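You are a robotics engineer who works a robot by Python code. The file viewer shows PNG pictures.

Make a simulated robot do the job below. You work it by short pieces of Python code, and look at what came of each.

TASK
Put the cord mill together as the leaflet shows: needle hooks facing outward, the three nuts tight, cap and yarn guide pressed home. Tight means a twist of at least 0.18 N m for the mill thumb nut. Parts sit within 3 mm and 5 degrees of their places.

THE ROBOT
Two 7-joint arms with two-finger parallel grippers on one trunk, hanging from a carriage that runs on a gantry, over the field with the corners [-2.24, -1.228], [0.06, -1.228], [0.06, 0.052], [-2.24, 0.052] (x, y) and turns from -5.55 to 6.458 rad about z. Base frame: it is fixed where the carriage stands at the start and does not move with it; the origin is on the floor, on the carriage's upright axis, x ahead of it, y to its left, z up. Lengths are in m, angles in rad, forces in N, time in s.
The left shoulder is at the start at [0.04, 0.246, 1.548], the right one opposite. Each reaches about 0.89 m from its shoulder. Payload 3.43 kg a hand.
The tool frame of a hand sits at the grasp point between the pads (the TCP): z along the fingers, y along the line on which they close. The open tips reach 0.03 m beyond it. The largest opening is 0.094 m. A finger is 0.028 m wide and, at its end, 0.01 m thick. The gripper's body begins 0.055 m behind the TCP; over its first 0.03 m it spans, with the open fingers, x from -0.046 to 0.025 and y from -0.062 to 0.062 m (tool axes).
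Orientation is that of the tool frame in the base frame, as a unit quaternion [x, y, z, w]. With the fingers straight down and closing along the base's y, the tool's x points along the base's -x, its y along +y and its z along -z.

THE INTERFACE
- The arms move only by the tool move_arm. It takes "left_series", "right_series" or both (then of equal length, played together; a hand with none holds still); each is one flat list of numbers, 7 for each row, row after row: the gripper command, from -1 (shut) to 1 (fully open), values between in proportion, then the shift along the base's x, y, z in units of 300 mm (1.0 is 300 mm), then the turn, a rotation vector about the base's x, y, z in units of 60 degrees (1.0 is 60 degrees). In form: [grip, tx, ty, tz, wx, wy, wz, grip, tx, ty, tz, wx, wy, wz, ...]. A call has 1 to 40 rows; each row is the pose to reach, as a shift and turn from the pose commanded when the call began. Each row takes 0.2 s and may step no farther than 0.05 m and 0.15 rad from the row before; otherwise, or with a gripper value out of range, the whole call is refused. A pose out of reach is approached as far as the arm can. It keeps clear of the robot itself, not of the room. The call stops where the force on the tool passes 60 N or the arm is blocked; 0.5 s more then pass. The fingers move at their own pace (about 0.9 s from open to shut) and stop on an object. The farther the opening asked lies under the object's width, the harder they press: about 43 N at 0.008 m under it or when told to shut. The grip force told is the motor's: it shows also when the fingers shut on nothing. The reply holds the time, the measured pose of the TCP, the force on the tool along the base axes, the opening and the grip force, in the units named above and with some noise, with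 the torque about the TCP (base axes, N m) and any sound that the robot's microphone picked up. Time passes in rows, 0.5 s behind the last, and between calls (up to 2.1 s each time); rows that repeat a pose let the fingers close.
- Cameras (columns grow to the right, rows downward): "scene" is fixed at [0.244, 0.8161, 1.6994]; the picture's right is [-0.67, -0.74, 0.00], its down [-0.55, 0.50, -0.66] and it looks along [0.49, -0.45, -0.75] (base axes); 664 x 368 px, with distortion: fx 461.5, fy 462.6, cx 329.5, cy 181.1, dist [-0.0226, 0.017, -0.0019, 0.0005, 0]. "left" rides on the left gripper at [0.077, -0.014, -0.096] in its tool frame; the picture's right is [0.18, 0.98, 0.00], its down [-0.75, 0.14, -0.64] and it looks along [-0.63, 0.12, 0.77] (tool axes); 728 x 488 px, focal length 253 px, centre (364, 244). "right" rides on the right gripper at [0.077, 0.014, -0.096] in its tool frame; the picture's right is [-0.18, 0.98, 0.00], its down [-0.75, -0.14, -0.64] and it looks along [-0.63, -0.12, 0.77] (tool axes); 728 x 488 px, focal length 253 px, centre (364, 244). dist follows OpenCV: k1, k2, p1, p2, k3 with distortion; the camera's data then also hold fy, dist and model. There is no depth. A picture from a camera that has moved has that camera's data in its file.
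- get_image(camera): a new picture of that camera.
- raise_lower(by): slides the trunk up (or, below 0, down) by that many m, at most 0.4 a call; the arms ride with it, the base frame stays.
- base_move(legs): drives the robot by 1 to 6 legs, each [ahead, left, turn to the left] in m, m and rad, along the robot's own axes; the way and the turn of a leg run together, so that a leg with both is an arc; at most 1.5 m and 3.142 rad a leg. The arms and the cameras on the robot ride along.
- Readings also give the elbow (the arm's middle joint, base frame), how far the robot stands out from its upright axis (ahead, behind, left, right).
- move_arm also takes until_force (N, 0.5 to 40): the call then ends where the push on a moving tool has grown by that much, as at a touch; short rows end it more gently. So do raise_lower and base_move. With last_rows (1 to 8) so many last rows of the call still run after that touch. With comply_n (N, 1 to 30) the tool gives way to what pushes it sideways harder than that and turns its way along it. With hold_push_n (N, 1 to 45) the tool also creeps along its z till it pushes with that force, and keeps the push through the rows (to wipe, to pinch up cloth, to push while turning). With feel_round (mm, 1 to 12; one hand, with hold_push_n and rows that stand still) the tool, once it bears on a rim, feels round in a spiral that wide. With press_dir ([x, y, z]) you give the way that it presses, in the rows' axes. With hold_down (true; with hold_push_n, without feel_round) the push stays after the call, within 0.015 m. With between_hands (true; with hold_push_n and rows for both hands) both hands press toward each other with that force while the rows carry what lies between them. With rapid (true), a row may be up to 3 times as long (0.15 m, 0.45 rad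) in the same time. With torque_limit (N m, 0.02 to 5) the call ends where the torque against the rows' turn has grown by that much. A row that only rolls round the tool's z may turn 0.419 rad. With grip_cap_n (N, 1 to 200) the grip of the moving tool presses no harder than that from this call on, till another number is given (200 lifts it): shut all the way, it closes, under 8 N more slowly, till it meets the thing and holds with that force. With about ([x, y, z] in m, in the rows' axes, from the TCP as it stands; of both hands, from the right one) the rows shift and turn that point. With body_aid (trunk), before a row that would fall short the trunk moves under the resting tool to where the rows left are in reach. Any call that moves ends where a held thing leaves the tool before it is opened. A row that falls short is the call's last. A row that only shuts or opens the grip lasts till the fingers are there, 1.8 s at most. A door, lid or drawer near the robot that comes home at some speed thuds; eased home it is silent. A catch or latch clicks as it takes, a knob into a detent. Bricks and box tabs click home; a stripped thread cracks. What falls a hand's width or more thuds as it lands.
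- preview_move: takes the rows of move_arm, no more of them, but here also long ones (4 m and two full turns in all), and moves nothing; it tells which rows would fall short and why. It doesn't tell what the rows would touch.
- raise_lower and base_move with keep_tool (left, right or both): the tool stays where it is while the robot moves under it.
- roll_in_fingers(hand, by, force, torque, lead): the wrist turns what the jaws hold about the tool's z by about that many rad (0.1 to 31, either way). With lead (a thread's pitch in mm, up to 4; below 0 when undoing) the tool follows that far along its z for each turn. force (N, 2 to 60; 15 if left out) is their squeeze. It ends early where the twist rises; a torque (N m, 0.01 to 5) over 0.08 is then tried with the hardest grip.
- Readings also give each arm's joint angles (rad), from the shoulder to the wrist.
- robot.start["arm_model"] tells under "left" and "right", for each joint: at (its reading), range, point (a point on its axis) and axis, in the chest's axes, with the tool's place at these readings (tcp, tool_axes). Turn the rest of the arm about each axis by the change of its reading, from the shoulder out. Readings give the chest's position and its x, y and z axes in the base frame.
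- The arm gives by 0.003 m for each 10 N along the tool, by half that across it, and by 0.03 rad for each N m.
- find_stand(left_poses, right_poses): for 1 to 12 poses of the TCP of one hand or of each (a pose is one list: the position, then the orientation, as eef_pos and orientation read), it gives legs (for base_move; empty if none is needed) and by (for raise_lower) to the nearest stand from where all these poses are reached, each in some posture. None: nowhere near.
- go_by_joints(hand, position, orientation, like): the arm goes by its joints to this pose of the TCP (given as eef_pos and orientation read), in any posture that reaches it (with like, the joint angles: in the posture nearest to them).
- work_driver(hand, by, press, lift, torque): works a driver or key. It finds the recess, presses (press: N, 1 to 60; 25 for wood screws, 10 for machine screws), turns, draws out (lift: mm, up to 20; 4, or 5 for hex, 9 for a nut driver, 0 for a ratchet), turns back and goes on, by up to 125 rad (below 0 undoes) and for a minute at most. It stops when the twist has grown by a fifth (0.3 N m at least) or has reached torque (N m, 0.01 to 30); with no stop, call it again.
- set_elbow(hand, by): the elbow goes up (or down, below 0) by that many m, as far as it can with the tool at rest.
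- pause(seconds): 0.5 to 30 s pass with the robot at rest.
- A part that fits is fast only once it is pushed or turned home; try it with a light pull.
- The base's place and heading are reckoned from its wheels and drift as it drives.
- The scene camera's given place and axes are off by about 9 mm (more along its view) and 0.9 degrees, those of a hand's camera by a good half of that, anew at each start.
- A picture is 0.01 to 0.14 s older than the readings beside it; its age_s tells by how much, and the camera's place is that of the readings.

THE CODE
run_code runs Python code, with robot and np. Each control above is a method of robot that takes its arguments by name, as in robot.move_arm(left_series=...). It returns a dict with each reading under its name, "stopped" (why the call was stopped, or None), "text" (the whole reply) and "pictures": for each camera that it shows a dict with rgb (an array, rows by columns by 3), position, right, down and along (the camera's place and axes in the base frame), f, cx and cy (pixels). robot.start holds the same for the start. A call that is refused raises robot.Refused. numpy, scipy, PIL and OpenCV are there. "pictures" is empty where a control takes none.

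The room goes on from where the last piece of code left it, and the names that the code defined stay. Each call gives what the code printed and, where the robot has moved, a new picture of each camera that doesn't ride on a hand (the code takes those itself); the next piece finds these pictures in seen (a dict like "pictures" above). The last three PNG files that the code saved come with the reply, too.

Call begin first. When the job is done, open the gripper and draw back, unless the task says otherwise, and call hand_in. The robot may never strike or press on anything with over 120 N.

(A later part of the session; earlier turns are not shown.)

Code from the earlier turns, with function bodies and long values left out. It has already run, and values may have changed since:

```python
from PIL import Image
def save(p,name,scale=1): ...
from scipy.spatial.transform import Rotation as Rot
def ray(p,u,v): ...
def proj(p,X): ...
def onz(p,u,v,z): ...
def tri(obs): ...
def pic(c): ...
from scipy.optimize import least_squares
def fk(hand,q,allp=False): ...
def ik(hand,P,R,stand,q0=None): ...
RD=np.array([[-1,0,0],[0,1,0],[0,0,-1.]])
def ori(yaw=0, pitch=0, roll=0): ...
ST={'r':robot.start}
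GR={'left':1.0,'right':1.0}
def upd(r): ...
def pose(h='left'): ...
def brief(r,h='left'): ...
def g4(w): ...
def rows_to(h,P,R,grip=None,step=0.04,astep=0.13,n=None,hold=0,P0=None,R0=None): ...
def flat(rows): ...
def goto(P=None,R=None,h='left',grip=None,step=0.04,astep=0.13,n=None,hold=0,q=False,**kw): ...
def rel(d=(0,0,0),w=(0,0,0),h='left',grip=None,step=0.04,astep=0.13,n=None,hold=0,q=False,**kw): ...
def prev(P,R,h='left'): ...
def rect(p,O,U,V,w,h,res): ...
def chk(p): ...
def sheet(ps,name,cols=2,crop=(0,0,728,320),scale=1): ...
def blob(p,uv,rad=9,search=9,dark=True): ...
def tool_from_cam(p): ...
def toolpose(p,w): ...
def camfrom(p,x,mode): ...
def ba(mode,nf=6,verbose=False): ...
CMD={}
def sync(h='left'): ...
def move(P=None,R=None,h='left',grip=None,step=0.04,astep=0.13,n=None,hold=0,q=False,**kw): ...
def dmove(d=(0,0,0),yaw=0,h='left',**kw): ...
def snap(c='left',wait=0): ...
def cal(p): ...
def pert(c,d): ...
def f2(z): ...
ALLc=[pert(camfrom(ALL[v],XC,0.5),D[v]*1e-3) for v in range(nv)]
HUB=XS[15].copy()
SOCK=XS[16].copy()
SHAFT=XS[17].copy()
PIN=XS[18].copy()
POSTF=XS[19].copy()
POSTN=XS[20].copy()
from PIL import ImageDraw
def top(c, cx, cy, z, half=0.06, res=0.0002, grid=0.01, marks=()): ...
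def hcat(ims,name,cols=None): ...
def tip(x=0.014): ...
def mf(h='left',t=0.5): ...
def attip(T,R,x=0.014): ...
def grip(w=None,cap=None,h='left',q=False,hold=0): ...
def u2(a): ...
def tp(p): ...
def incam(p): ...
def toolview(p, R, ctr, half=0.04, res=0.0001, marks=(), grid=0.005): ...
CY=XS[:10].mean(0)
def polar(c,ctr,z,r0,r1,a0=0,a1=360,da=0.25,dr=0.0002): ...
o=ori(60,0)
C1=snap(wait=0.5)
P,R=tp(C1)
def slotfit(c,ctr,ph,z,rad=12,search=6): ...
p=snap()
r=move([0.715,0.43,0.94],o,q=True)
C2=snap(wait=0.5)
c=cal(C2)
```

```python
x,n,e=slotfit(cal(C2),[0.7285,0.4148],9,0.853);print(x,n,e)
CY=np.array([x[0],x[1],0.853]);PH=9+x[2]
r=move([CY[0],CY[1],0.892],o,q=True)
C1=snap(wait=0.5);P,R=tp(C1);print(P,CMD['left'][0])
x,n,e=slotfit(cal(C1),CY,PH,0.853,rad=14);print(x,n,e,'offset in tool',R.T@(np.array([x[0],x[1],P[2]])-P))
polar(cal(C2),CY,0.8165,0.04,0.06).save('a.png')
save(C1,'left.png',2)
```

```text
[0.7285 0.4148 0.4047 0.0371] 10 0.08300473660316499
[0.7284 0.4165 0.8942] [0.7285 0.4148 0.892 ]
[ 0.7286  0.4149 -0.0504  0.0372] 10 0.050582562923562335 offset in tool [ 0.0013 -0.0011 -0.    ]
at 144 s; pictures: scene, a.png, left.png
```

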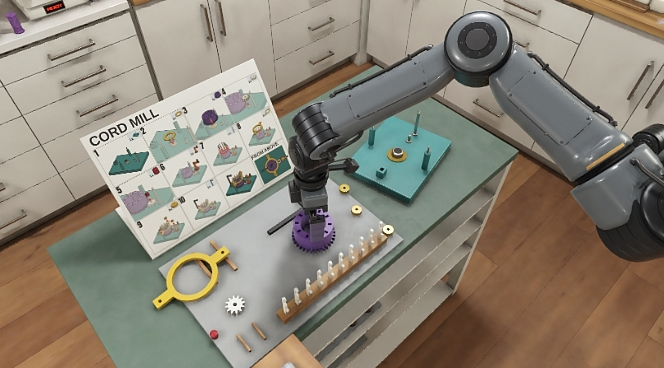

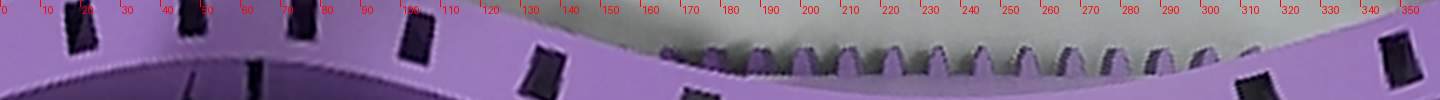

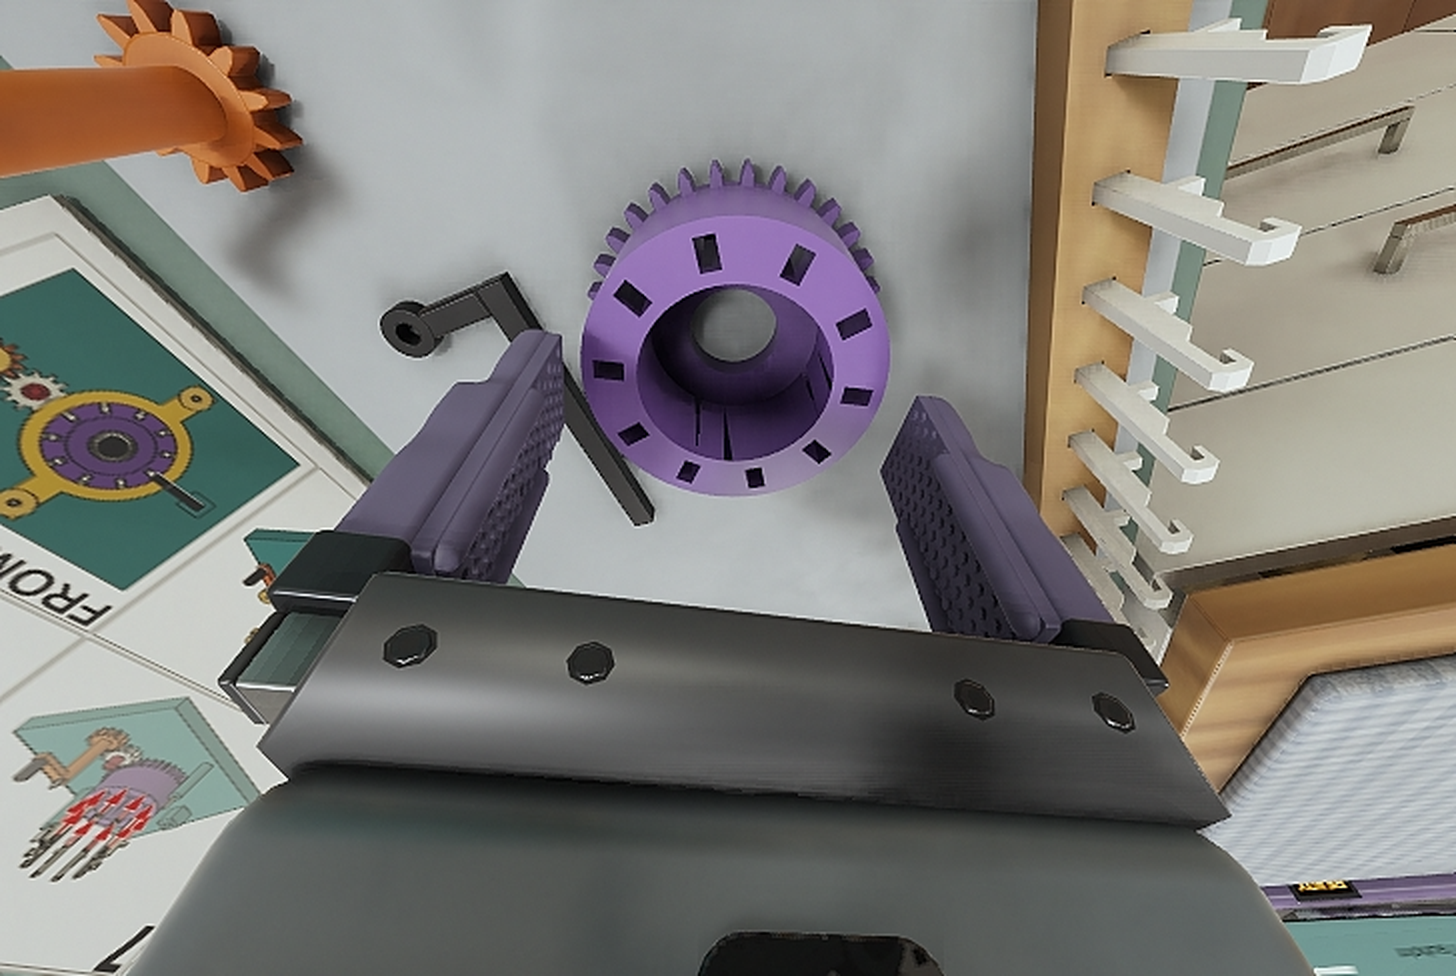

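```python
def move(P=None,R=None,h='left',grip=None,step=0.04,astep=0.13,n=None,hold=0,q=False,corr=0.35,**kw):
    P0,R0=CMD[h]
    P=P0 if P is None else np.array(P,float); R=R0 if R is None else R
    rows=rows_to(h,P,R,grip,step,astep,n,hold,P0,R0)
    if grip is not None: GR[h]=grip
    r=upd(robot.move_arm(**{h+'_series':flat(rows)},**kw))
    bad=r['stopped'] or 'out of reach' in r['text'] or any(k in kw for k in ['hold_push_n','comply_n'])
    if bad: sync(h)
    else:
        Pm,Rm=pose(h)
        if np.linalg.norm(r[h+'_force'])>2.5: corr=0
        CMD[h]=(P+corr*(Pm-P),Rot.from_rotvec(corr*Rot.from_matrix(Rm@R.T).as_rotvec()).as_matrix()@R)
    if not q or bad: brief(r,h)
    return r
def dmove(d=(0,0,0),yaw=0,h='left',**kw):
    P0,R0=CMD[h];kw.setdefault('corr',0)
    return move(P0+np.array(d,float),Rot.from_euler('z',yaw,degrees=True).as_matrix()@R0,h=h,**kw)
def brief(r,h='left'):
    P=np.array(r[h+'_eef_pos']);R=Rot.from_quat(r[h+'_orientation']).as_matrix()
    e=Rot.from_matrix(R@RD.T).as_euler('ZYX',degrees=True)
    print(h,'P',P,'ypr',np.array([e[0],-e[1],e[2]]).round(1),'F',r[h+'_force'],'T',r[h+'_wrist_torque'],'gap',r[h+'_finger_gap'],'gf',r[h+'_gripper_force'],'STOP '+r['stopped'][:110] if r['stopped'] else '')
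    ex=[l for l in r['text'].split('\n') if l and not any(l.startswith(k) for k in ['clock','left_','right_','trunk travel','robot x','stands out','chest ','at ','left joints allow','right joints allow']) and l!=r['stopped']]
    if ex: print('   ',' | '.join(ex))
    if 'sound' in r['text']: print('   SOUND',[l for l in r['text'].split('\n') if 'sound' in l])
PH=PH+x[2]
d=R@np.array([0.0013,-0.0006,0]);
r=dmove([d[0],d[1],0],q=True)
r=dmove([0,0,-0.032],step=0.004,until_force=3)
if not r['stopped']:
    r=grip(None,cap=40);print(mf())
    C3=snap();print(slotfit(cal(C3),CY,PH,0.853,rad=16))
    r=dmove([0,0,0.04],step=0.01);print(mf())
    C4=snap();save(C4,'left.png',2)
```

```text
left P [0.7279 0.4132 0.8612] ypr [59.7  0.2  0. ] F [0.6, 0.1, -0.2] T [0.0, -0.02, 0.03] gap 0.0939 gf 0.0 
left P [0.7277 0.4133 0.8611] ypr [59.7  0.2  0. ] F [0.4, 0.3, -0.2] T [-0.06, -0.04, 0.0] gap 0.0893 gf 42.3 
[-0.35  0.01  0.25]
(array([0.7288, 0.4152, 0.0704, 0.0375]), 9, np.float64(0.06303268609475499))
left P [0.7277 0.4139 0.9011] ypr [59.7  0.2  0. ] F [-0.9, -0.7, -1.7] T [0.0, 0.01, 0.0] gap 0.0893 gf 42.1 
[ 0.37 -0.07 -1.54]
at 151 s; pictures: scene, left.png
```

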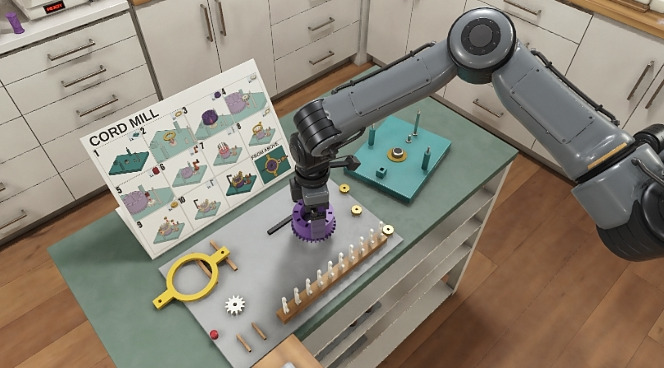

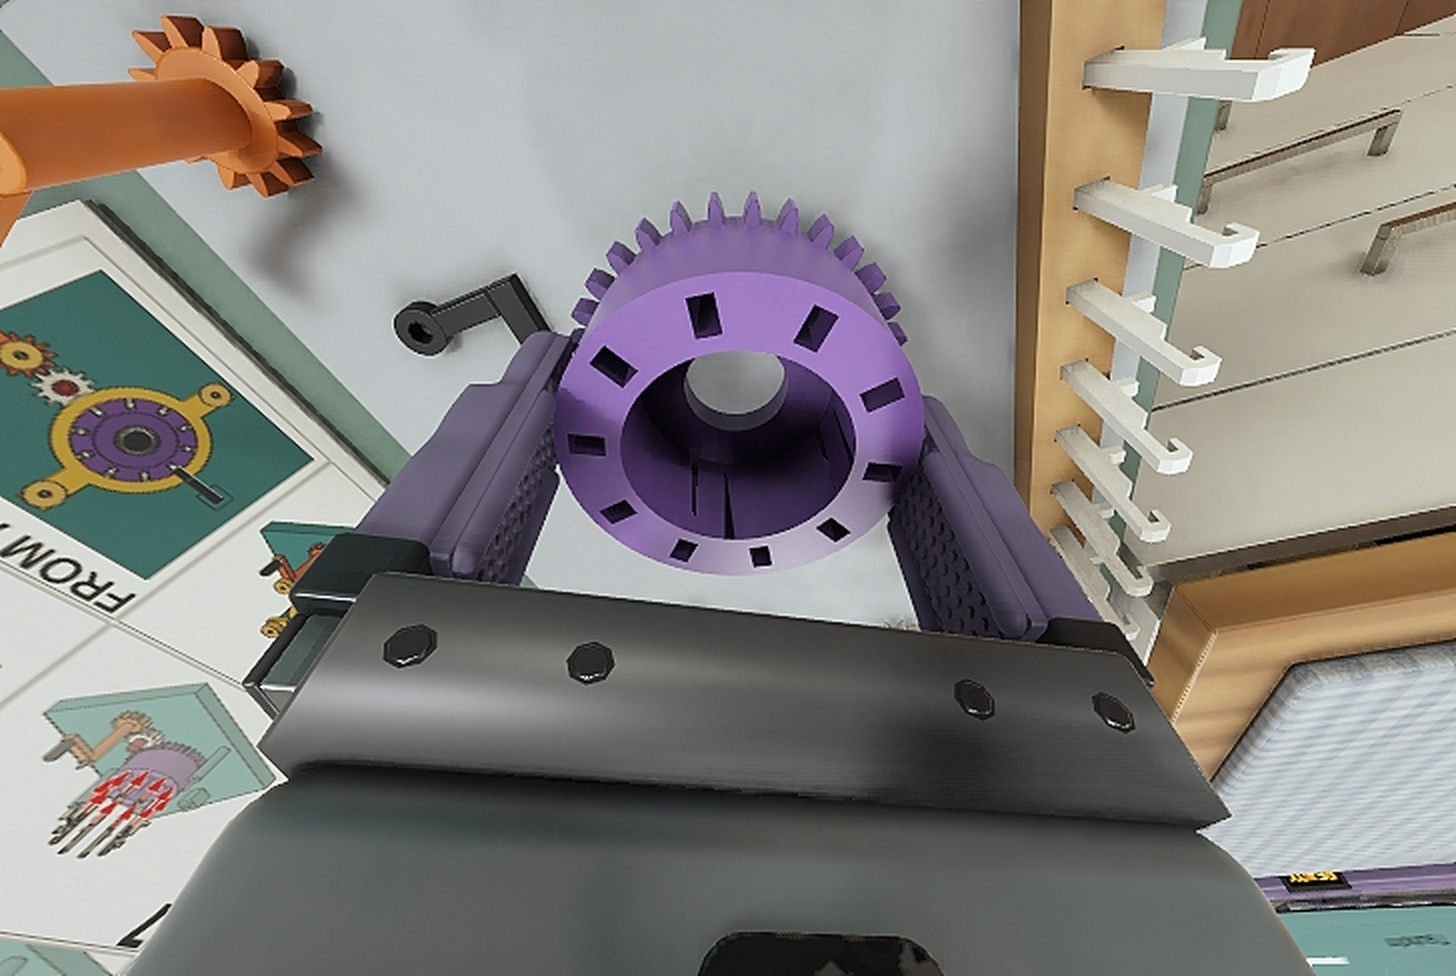

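```python
def slotfit3(c,ctr,ph,rad=14,search=6):
    out=[]
    for k in range(10):
        a=ph+36*k;X=np.array(ctr)+0.037*u2(a)
        b=blob(c,proj(c,X),rad=rad,search=search)
        if b is not None: out.append((a,b))
    def f(x): return np.concatenate([proj(c,x[:3]+0.037*u2(a+x[3]))-b for a,b in out])
    s=least_squares(f,[*ctr,0],loss='soft_l1',f_scale=0.3,x_scale=[1e-3,1e-3,1e-3,1])
    return s.x[:3],ph+s.x[3],len(out),np.abs(s.fun).max()
P,R=tp(C4)
X,ph,n,e=slotfit3(cal(C4),CY+[0,0,0.04],PH,rad=16);print(X,ph,n,e,P)
INH=R.T@(X-P);print('in hand',INH)
yaw_now=np.degrees(np.arctan2(-R[1,0],-R[0,0]));AX=-76.5
ytar=yaw_now+(AX-ph);print(yaw_now,ytar)
o=ori(ytar,0)
r=move([0.728,0.40,0.99],None,q=True)
T=HUB-o@INH
r=move([T[0],T[1],0.99],o,step=0.03);print(r['left_joint angles'])
def over(p,marks,name=None,crop=(0,0,728,330),scale=2,c=None):
    c=cal(p) if c is None else c
    im=Image.fromarray(p['rgb']).crop(crop);im=im.resize((int(im.width*scale),int(im.height*scale)),Image.LANCZOS);d=ImageDraw.Draw(im)
    for m in marks:
        m=np.array(m,float)
        if m.ndim==1:
            X=m[:3];rr=m[3] if len(m)>3 else 0.002
            m=np.array([X+rr*u2(a) for a in range(0,361,15)])
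        uv=(proj(c,m)+.5-crop[:2])*scale
        d.line([tuple(x) for x in uv],fill=(255,0,0))
    if name: im.save(name)
    return im
BM=lambda:[[*HUB,0.0105],[*SOCK,0.002],[*SHAFT,0.002],[*PIN,0.002],[*POSTF,0.002],[*POSTN,0.002]]
C5=snap(wait=0.5);over(C5,BM(),'a.png')
```

```text
[0.7277 0.4145 0.8941] 9.394591040210129 9 0.12032051559276624 [0.7272 0.4145 0.9009]
in hand [-0.0002 -0.0004  0.0067]
59.75473674358417 -26.139854296625963
left P [0.7648 0.0914 0.9911] ypr [-26.2   0.2   0.3] F [0.6, 0.4, -1.7] T [0.02, 0.02, 0.03] gap 0.0893 gf 42.9 
[1.991, -0.143, 2.059, 1.353, 1.239, 0.496, -2.615]
at 155 s; pictures: scene, a.png
```

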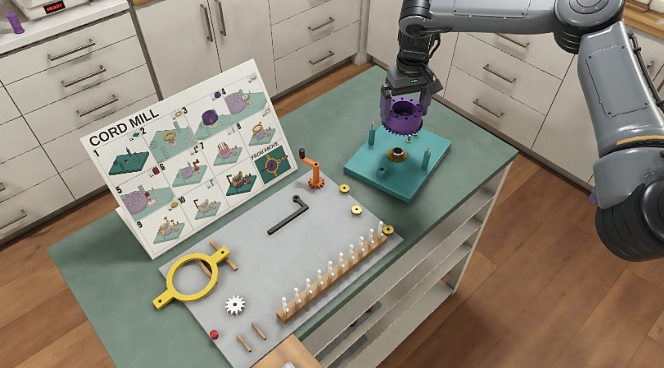

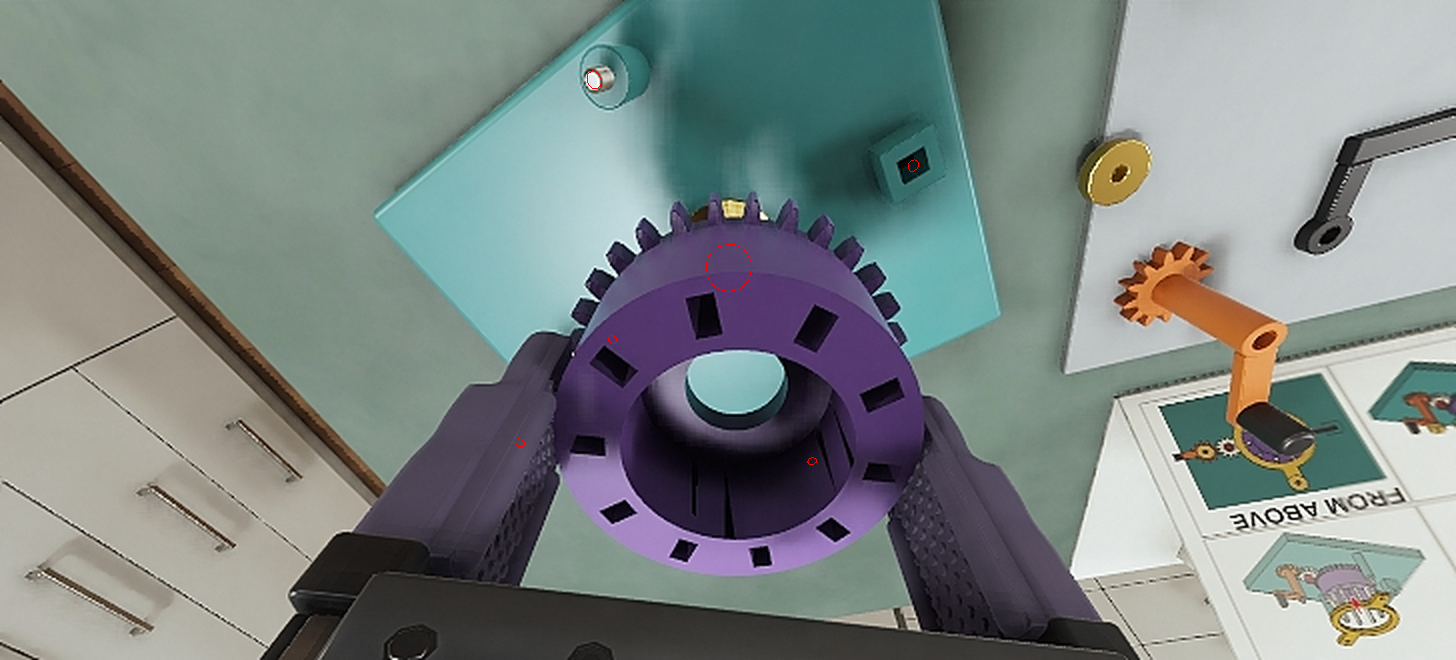

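```python
r=move([T[0],T[1],0.92],o,step=0.02,q=True)
r=move([T[0],T[1],0.901],o,step=0.005,until_force=3)
C6=snap(wait=0.5);P,R=tp(C6);cc=P+R@INH;print(cc,HUB)
over(C6,BM()+[[cc[0],cc[1],P[2]-0.055,0.015]],'a.png')
top(cal(C6),HUB[0],HUB[1],HUB[2],half=0.03,res=0.0001,grid=0.005,marks=[(HUB[0],HUB[1],0.0105)]).save('b.png')
```

```text
left P [0.7643 0.09   0.9015] ypr [-26.    0.1  -0.2] F [-0.4, -0.7, -1.8] T [-0.01, 0.01, -0.04] gap 0.0893 gf 42.6 
[0.7648 0.0895 0.8956] [0.7642 0.09   0.8416]
at 158 s; pictures: scene, a.png, b.png
```

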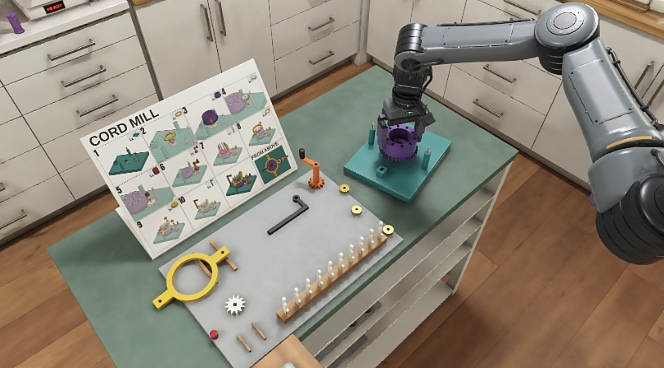

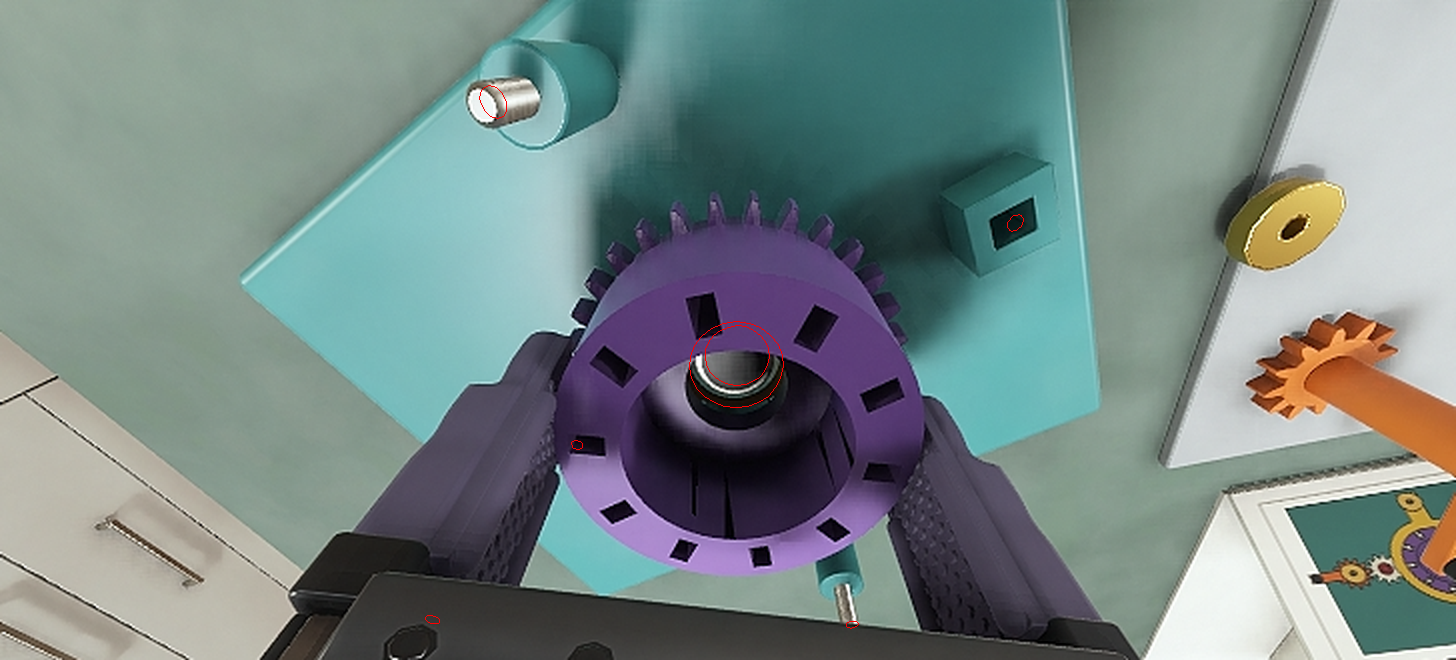

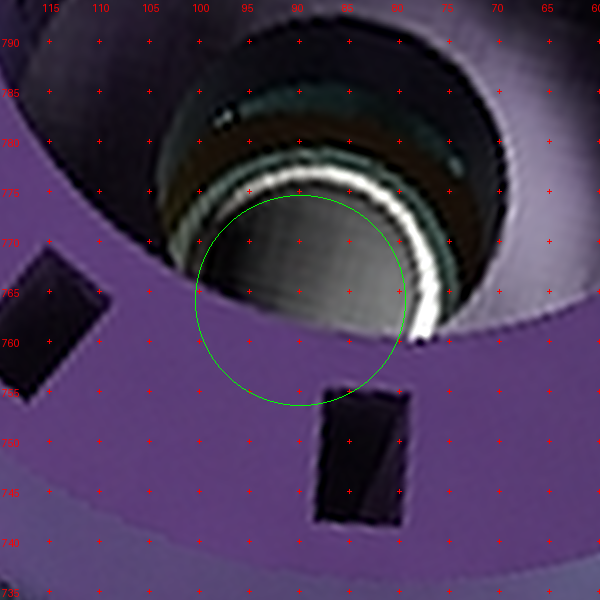

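```python
r=dmove([0,0,-0.024],step=0.002,until_force=4);print(mf())
C7=snap();over(C7,BM(),'a.png')
```

```text
left P [0.765  0.0901 0.8813] ypr [-26.    0.1  -0.2] F [-0.4, -0.5, -2.4] T [0.01, -0.01, -0.04] gap 0.0893 gf 42.6 STOP stopped in row 13 (left hand): the force on the tool changed by as much as was asked; the commanded pose now l
[-0.16  0.09 -2.27]
at 162 s; pictures: scene, a.png
```

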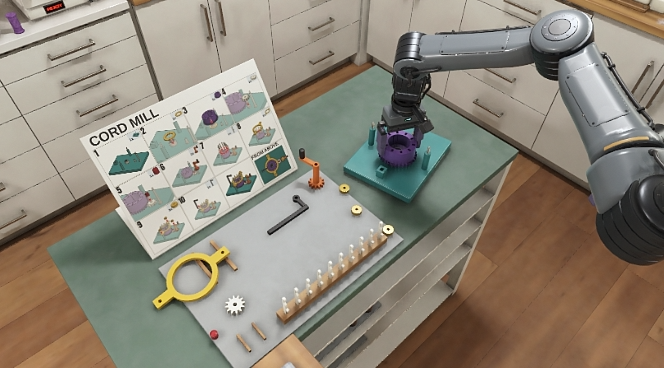

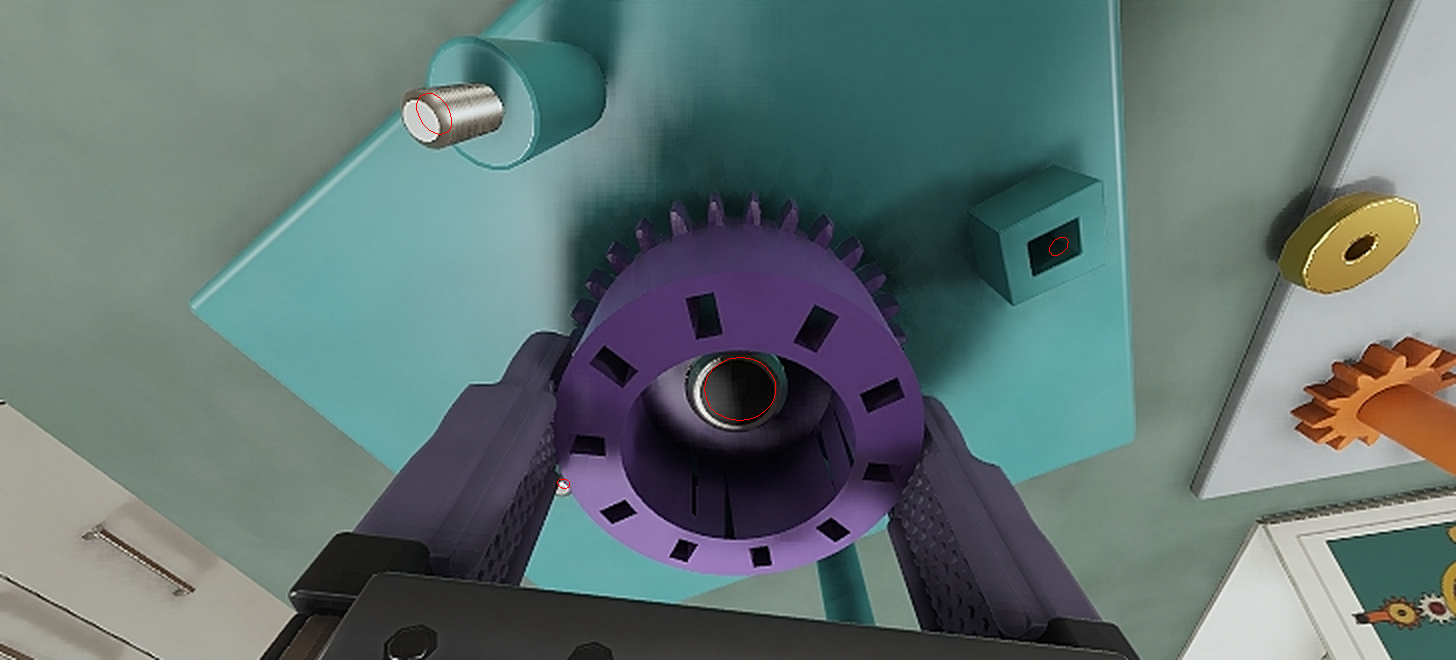

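```python
r=dmove([0,0,-0.004],step=0.0007,until_force=6);print(mf())
r=grip(0.094,cap=200,q=True)
r=dmove([0,0,0.05],step=0.01,q=True)
C8=snap(wait=0.5);X,ph,n,e=slotfit3(cal(C8),[HUB[0],HUB[1],0.874],AX,rad=12);print(X,ph,n,e)
print('plate corner',tri([(ALLc[11],1235-728,177),(ALLc[14],217,829-640),(ALLc[15],930-728,686-640),(cal(C7),1135/2,440/2)]))
print('plate corner',tri([(ALLc[12],538,478-320),(ALLc[17],1226-728,198),(ALLc[14],349,917-640)]))
print('plate corner',tri([(ALLc[12],217,482-320),(ALLc[17],917-728,87),(ALLc[15],1271-728,661-640)]))
save(C8,'left.png',2)
```

```text
left P [0.7651 0.0902 0.8814] ypr [-26.    0.1  -0.2] F [0.5, 0.1, -1.9] T [-0.01, 0.01, -0.01] gap 0.0893 gf 42.0 STOP stopped in row 4 (left hand): the force on the tool changed by as much as was asked; the commanded pose now li
[-0.22 -0.02 -0.95]
[0.7649 0.0899 0.8735] -76.61011683130893 10 0.1323734239419565
plate corner (array([0.8317, 0.2193, 0.824 ]), [0.0006, 0.0011, 0.001, 0.0004])
plate corner (array([0.6448, 0.1753, 0.8207]), [0.0002, 0.0015, 0.0015])
plate corner (array([ 0.8888, -0.0177,  0.8224]), [0.0004, 0.0013, 0.001])
at 167 s; pictures: scene, left.png
```

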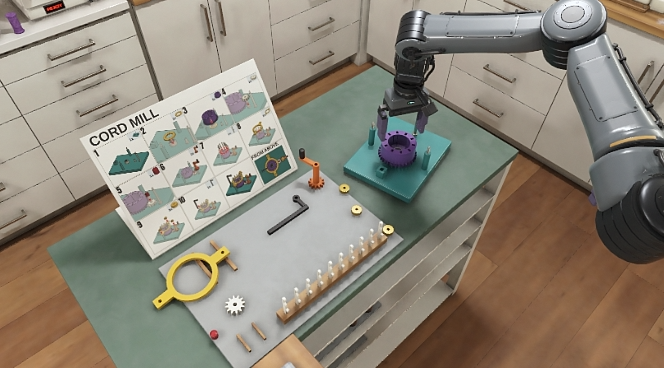

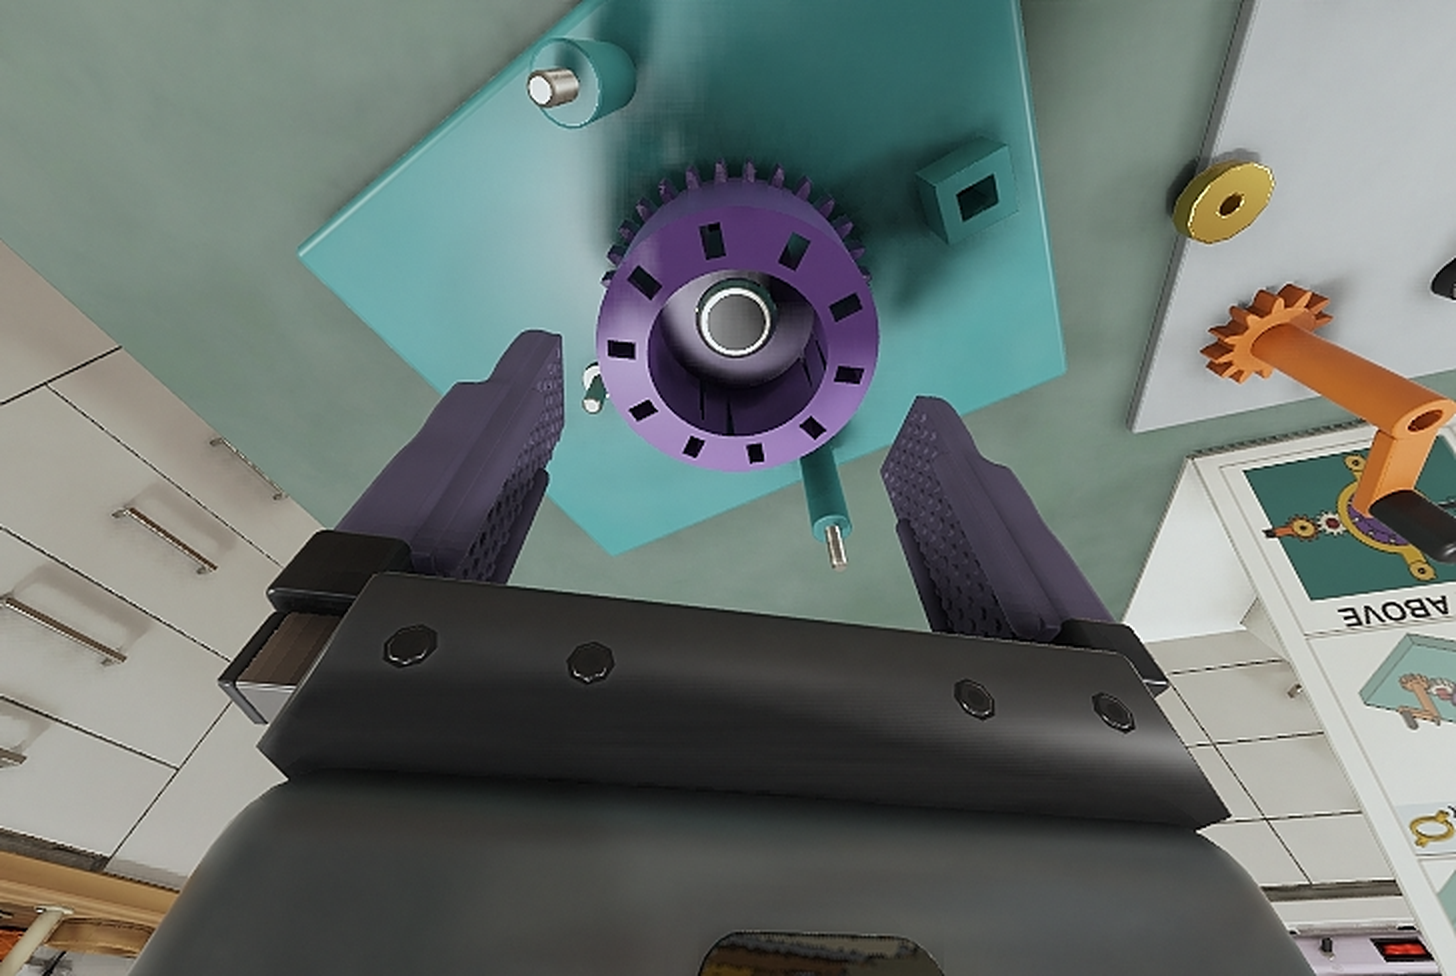

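```python
CYL=X.copy()
r=dmove([0,0,0.05],q=True)
o=ori(45,0)
r=move([0.70,0.64,0.96],o,grip=g4(0.054),q=True)
r=move([0.701,0.6516,0.875],o);print(r['left_joint angles'])
G1=snap(wait=0.5);c=cal(G1)
b=blob(c,proj(c,[0.701,0.6516,0.8184]),rad=12,search=8);print(b,onz(c,*b,0.8184) if b is not None else None)
hcat([top(c,0.701,0.6516,0.8184,half=0.03,res=0.0001,grid=0.005),top(ALLc[2],0.701,0.6516,0.8184,half=0.03,res=0.0001,grid=0.005)],'a.png');save(G1,'left.png',2)
```

```text
left P [0.6999 0.6533 0.874 ] ypr [45.3  0.   0.4] F [0.6, -0.1, 0.1] T [-0.03, 0.01, -0.01] gap 0.054 gf 0.1 
[1.981, 1.148, 2.094, 0.785, 0.949, 0.728, -2.306]
[364.8656 181.574 ] [0.7011 0.6519 0.8184]
at 172 s; pictures: scene, a.png, left.png
```

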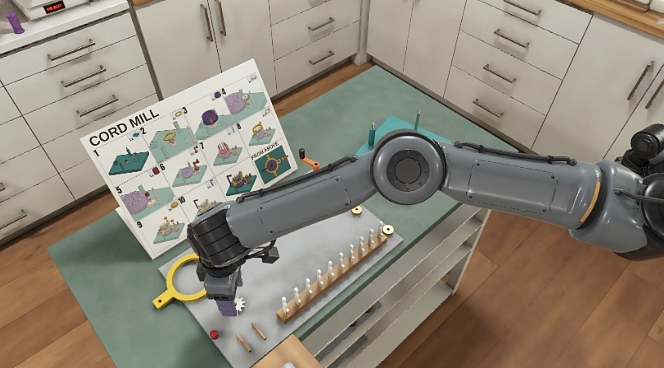

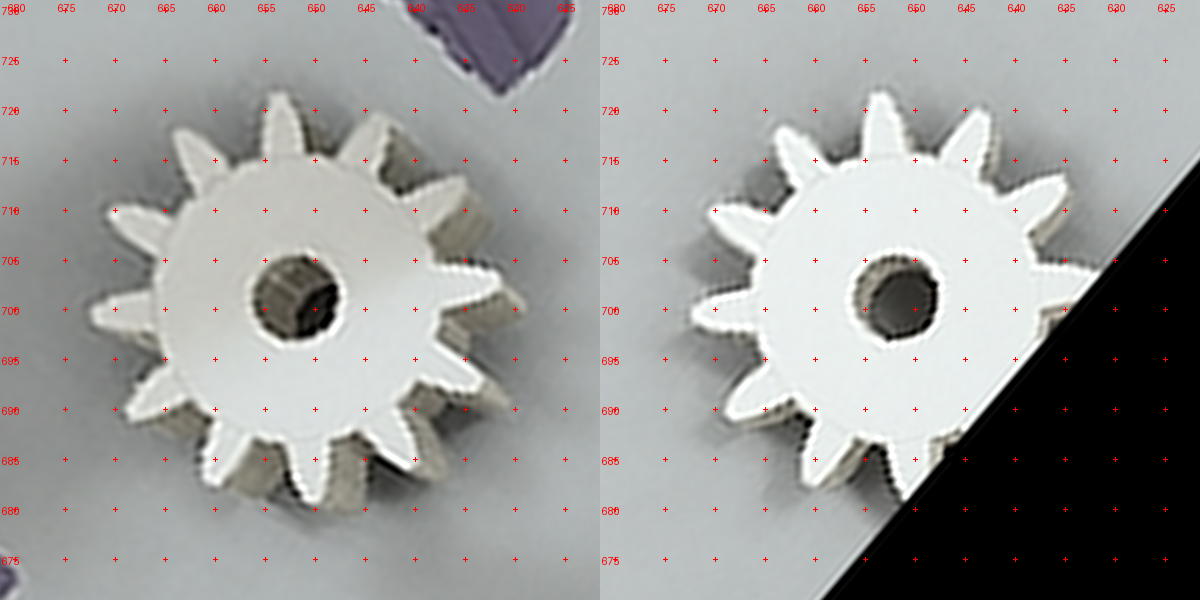

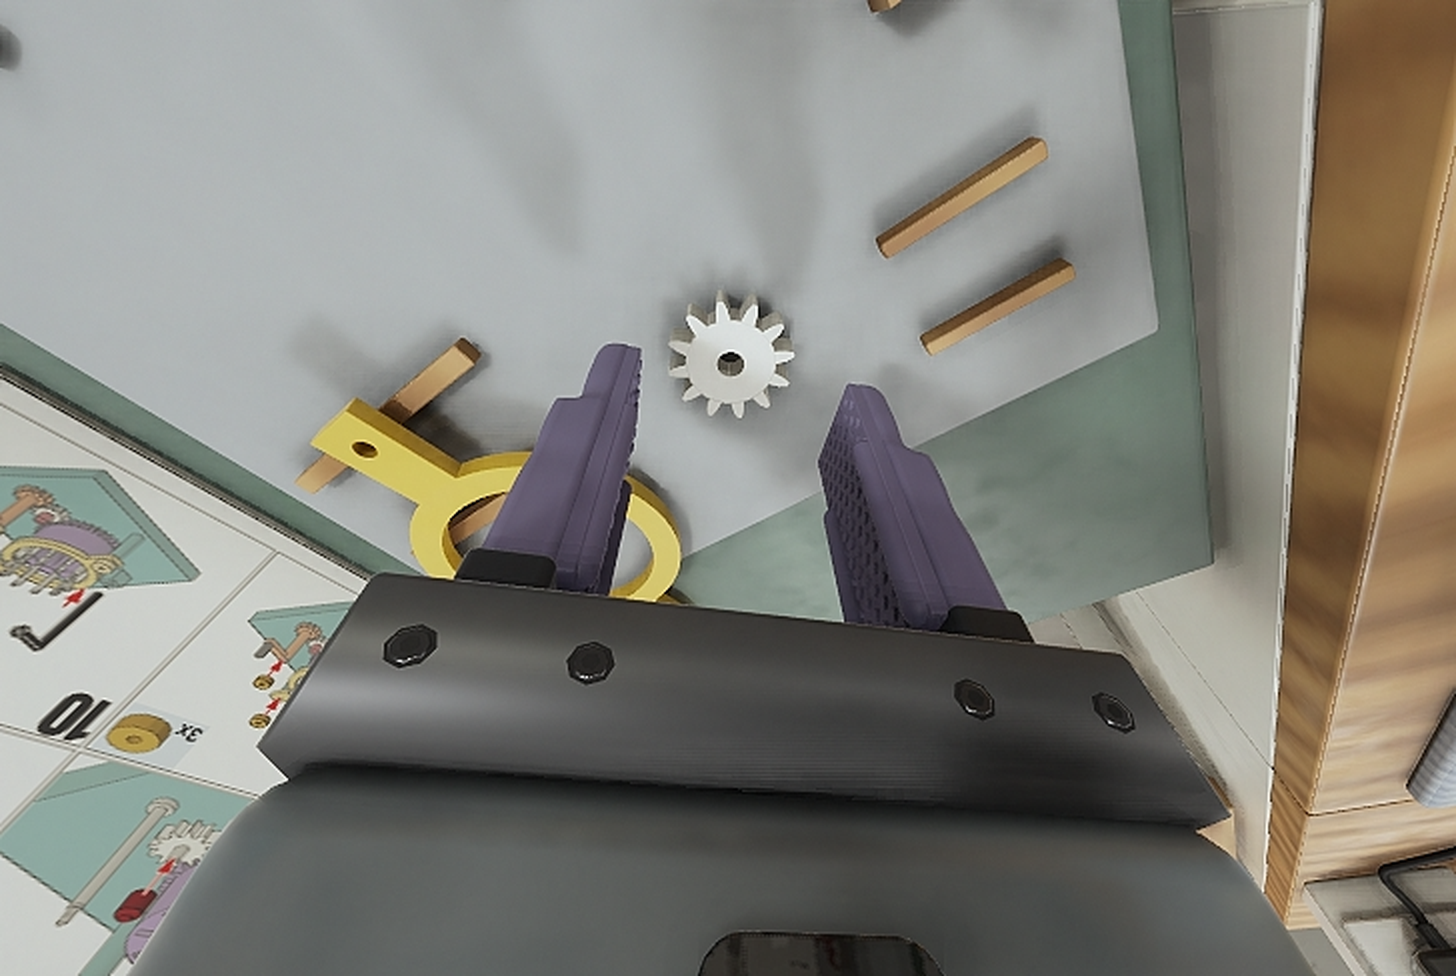

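```python
o=ori(49.5,0)
GP=np.array([0.7011,0.6519,0])+0.0004*u2(49.5+90)
r=move(GP+[0,0,0.852],o,q=True)
r=move(GP+[0,0,0.830],o,step=0.0025,until_force=3);ZM=tip(0)[2];print('mat',ZM)
r=dmove([0,0,0.0025],q=True)
r=grip(None,cap=25);print(mf());G2=snap()
r=dmove([0,0,0.03],step=0.01,q=True);G3=snap(wait=0.5)
P,R=tp(G2);print(P)
toolview(G3,ori(0,0),[0,0,0.8184-P[2]],half=0.03,marks=[(0,0,0.0043)]).save('a.png');save(G3,'left.png',2)
```

```text
left P [0.7011 0.6524 0.8382] ypr [49.6  0.2  0.1] F [-0.5, 0.0, -0.1] T [0.0, 0.01, -0.03] gap 0.054 gf 0.1 STOP stopped in row 7 (left hand): the force on the tool changed by as much as was asked; the commanded pose now li
mat 0.8082001198961698
left P [0.7007 0.6523 0.8411] ypr [49.5  0.2  0.1] F [-0.6, -0.5, 0.1] T [0.01, 0.01, 0.0] gap 0.0386 gf 23.5 
[ 0.21 -0.07 -0.06]
[0.7    0.6525 0.8405]
at 178 s; pictures: scene, a.png, left.png
```

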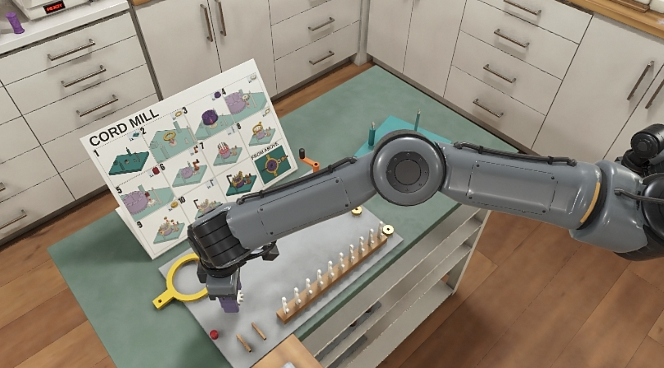

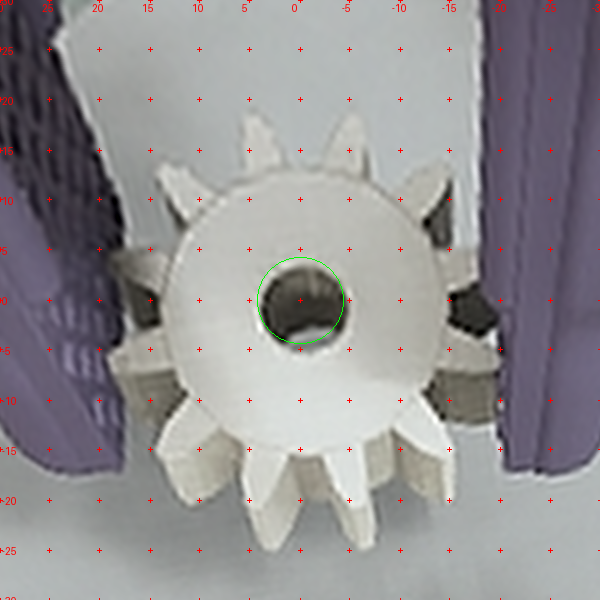

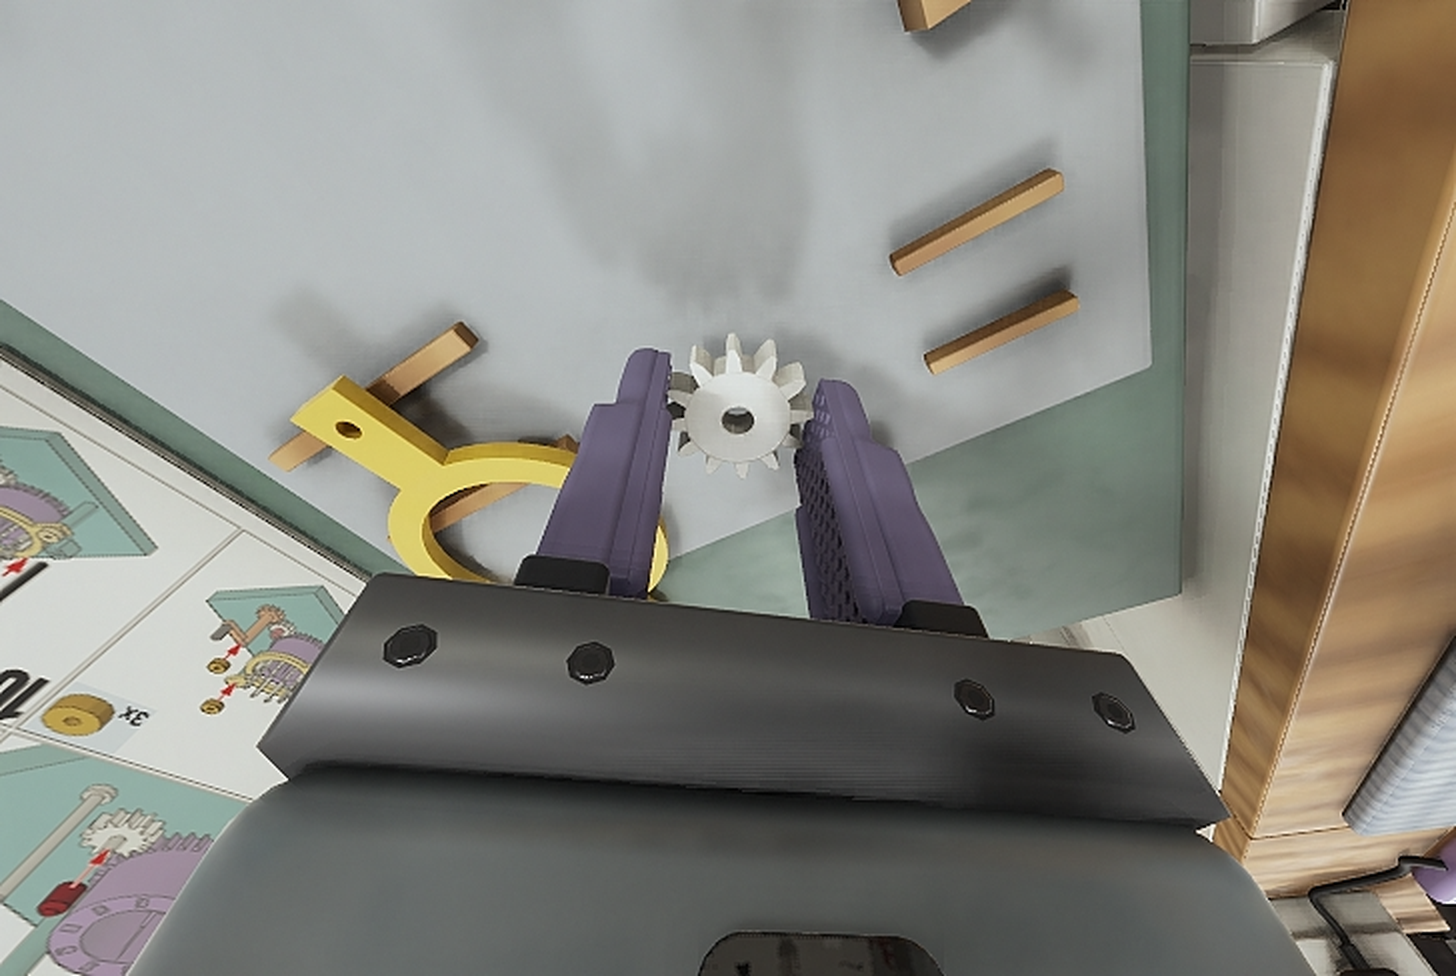

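```python
U=u2(AX);Vv=u2(AX+90)
for n_,X in dict(hub=HUB,sock=SOCK,shaft=SHAFT,pin=PIN,pf=POSTF,pn=POSTN).items(): print(n_,(X-HUB)@U,(X-HUB)@Vv,X[2])
def Rz(a): return Rot.from_euler('z',a,degrees=True).as_matrix()
r=move([0.70,0.60,0.97],None,q=True)
o=ori(103.5,0)
off=Rz(103.5)@np.array([-0.0007,-0.0004,0])
T=PIN-off
r=move([T[0],T[1],0.97],o,step=0.03);print(r['left_joint angles'])
r=move([T[0],T[1],0.935],o,q=True)
G4=snap(wait=0.5);over(G4,BM(),'a.png',crop=(200,60,540,300),scale=4)
print(slotfit3(cal(G4),CYL,AX,rad=10))
```

```text
hub 0.0 0.0 0.8416257494302428
sock -0.08462669203647953 0.00028137050229448544 0.8462462486902317
shaft 0.10192777244325939 2.0956634478293652e-05 0.9088989066607828
pin 0.06600725886608849 -7.145532078022363e-05 0.8464061095705335
pf 5.9393193118764665e-05 0.07978385103770301 0.8966705094979458
pn 8.182782136005397e-05 -0.07984591979213218 0.8971583757385131
left P [0.7786 0.0271 0.9677] ypr [103.4  -0.1   0.2] F [0.2, -0.8, 0.2] T [0.02, -0.02, 0.02] gap 0.0386 gf 22.8 
[1.988, -0.106, 2.279, 1.194, 1.094, 0.618, -0.253]
(array([0.7653, 0.0835, 0.8781]), np.float64(-78.47523910648592), 4, np.float64(1.3972072953796442))
at 186 s; pictures: scene, a.png
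```

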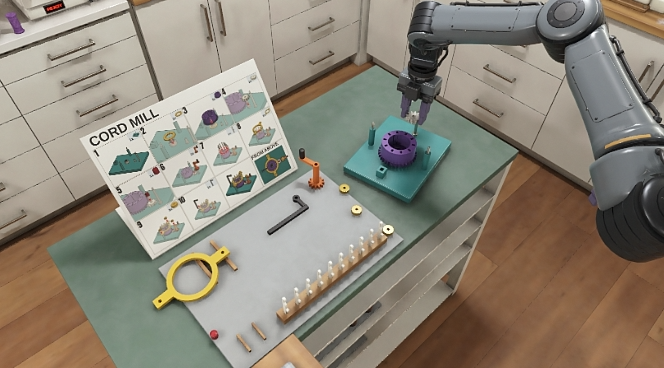

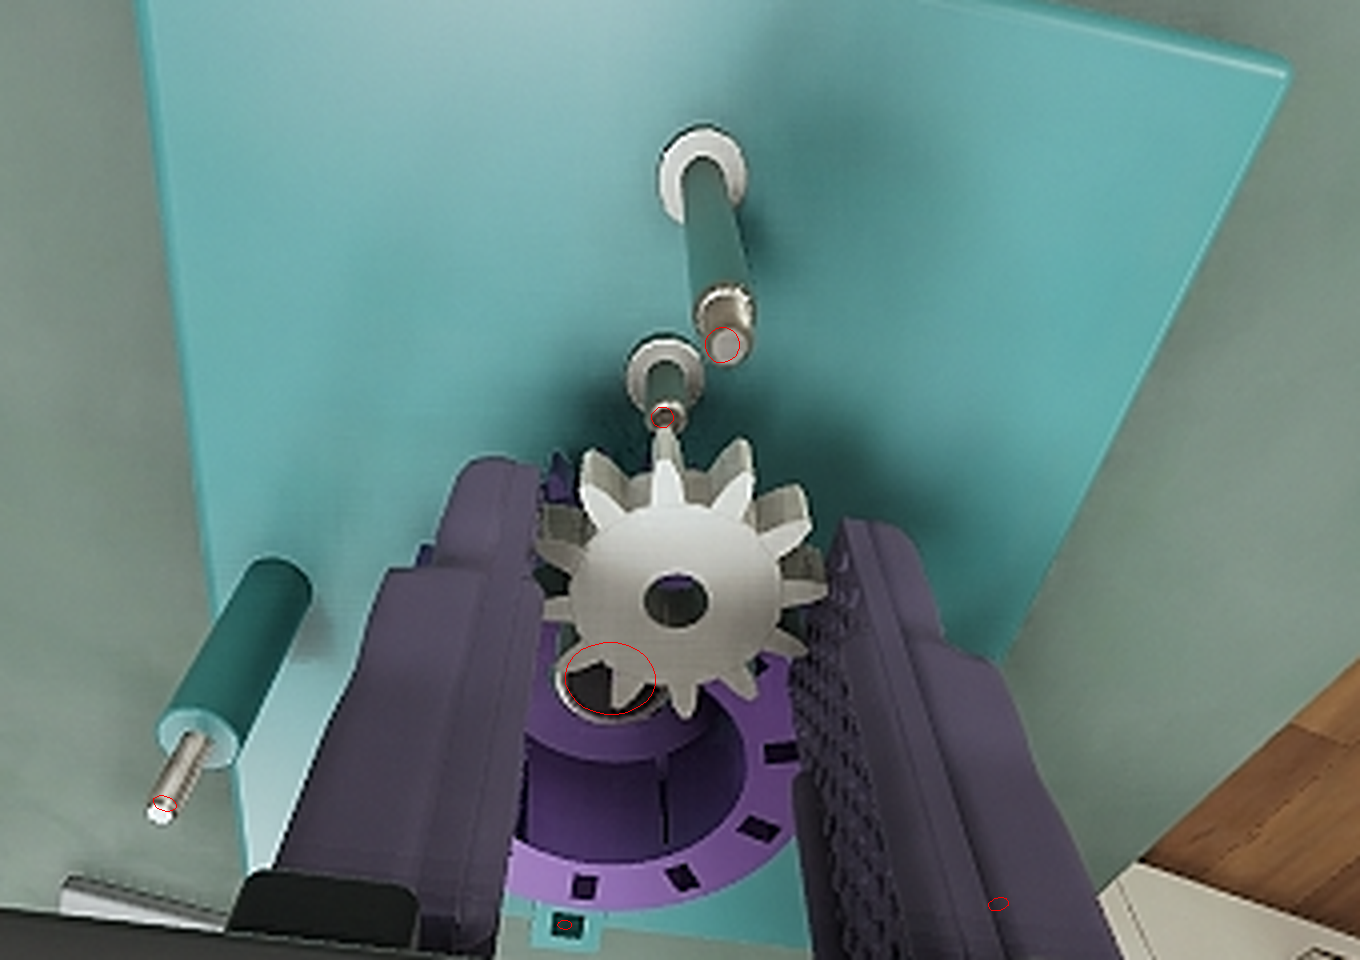

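```python
P,R=tp(G4);print((P+off-PIN)[:2]*1000)
d=PIN+0.0008*U-(P+off)
r=dmove([d[0],d[1],-0.02],q=True,step=0.01)
r=dmove([0,0,-0.031],step=0.003,until_force=2.5)
G5=snap(wait=0.5);P,R=tp(G5);print((P+off-PIN)[:2]*1000,P)
over(G5,BM()+[[*PIN[:2],0.828,0.008],[*SHAFT[:2],0.828,0.008]],'a.png',crop=(200,60,540,300),scale=4)
top(cal(G5),SHAFT[0],SHAFT[1],0.828,half=0.02,res=0.00006,grid=0.005,marks=[(SHAFT[0],SHAFT[1],0.008)]).save('b.png')
```

```text
[-0.091  -2.4983]
left P [0.7789 0.0284 0.8848] ypr [103.4  -0.1   0.2] F [-0.1, 0.0, 0.1] T [-0.04, 0.0, -0.01] gap 0.0386 gf 23.5 
[-0.3768  0.9871] [0.7786 0.0273 0.8844]
at 191 s; pictures: scene, a.png, b.png
```

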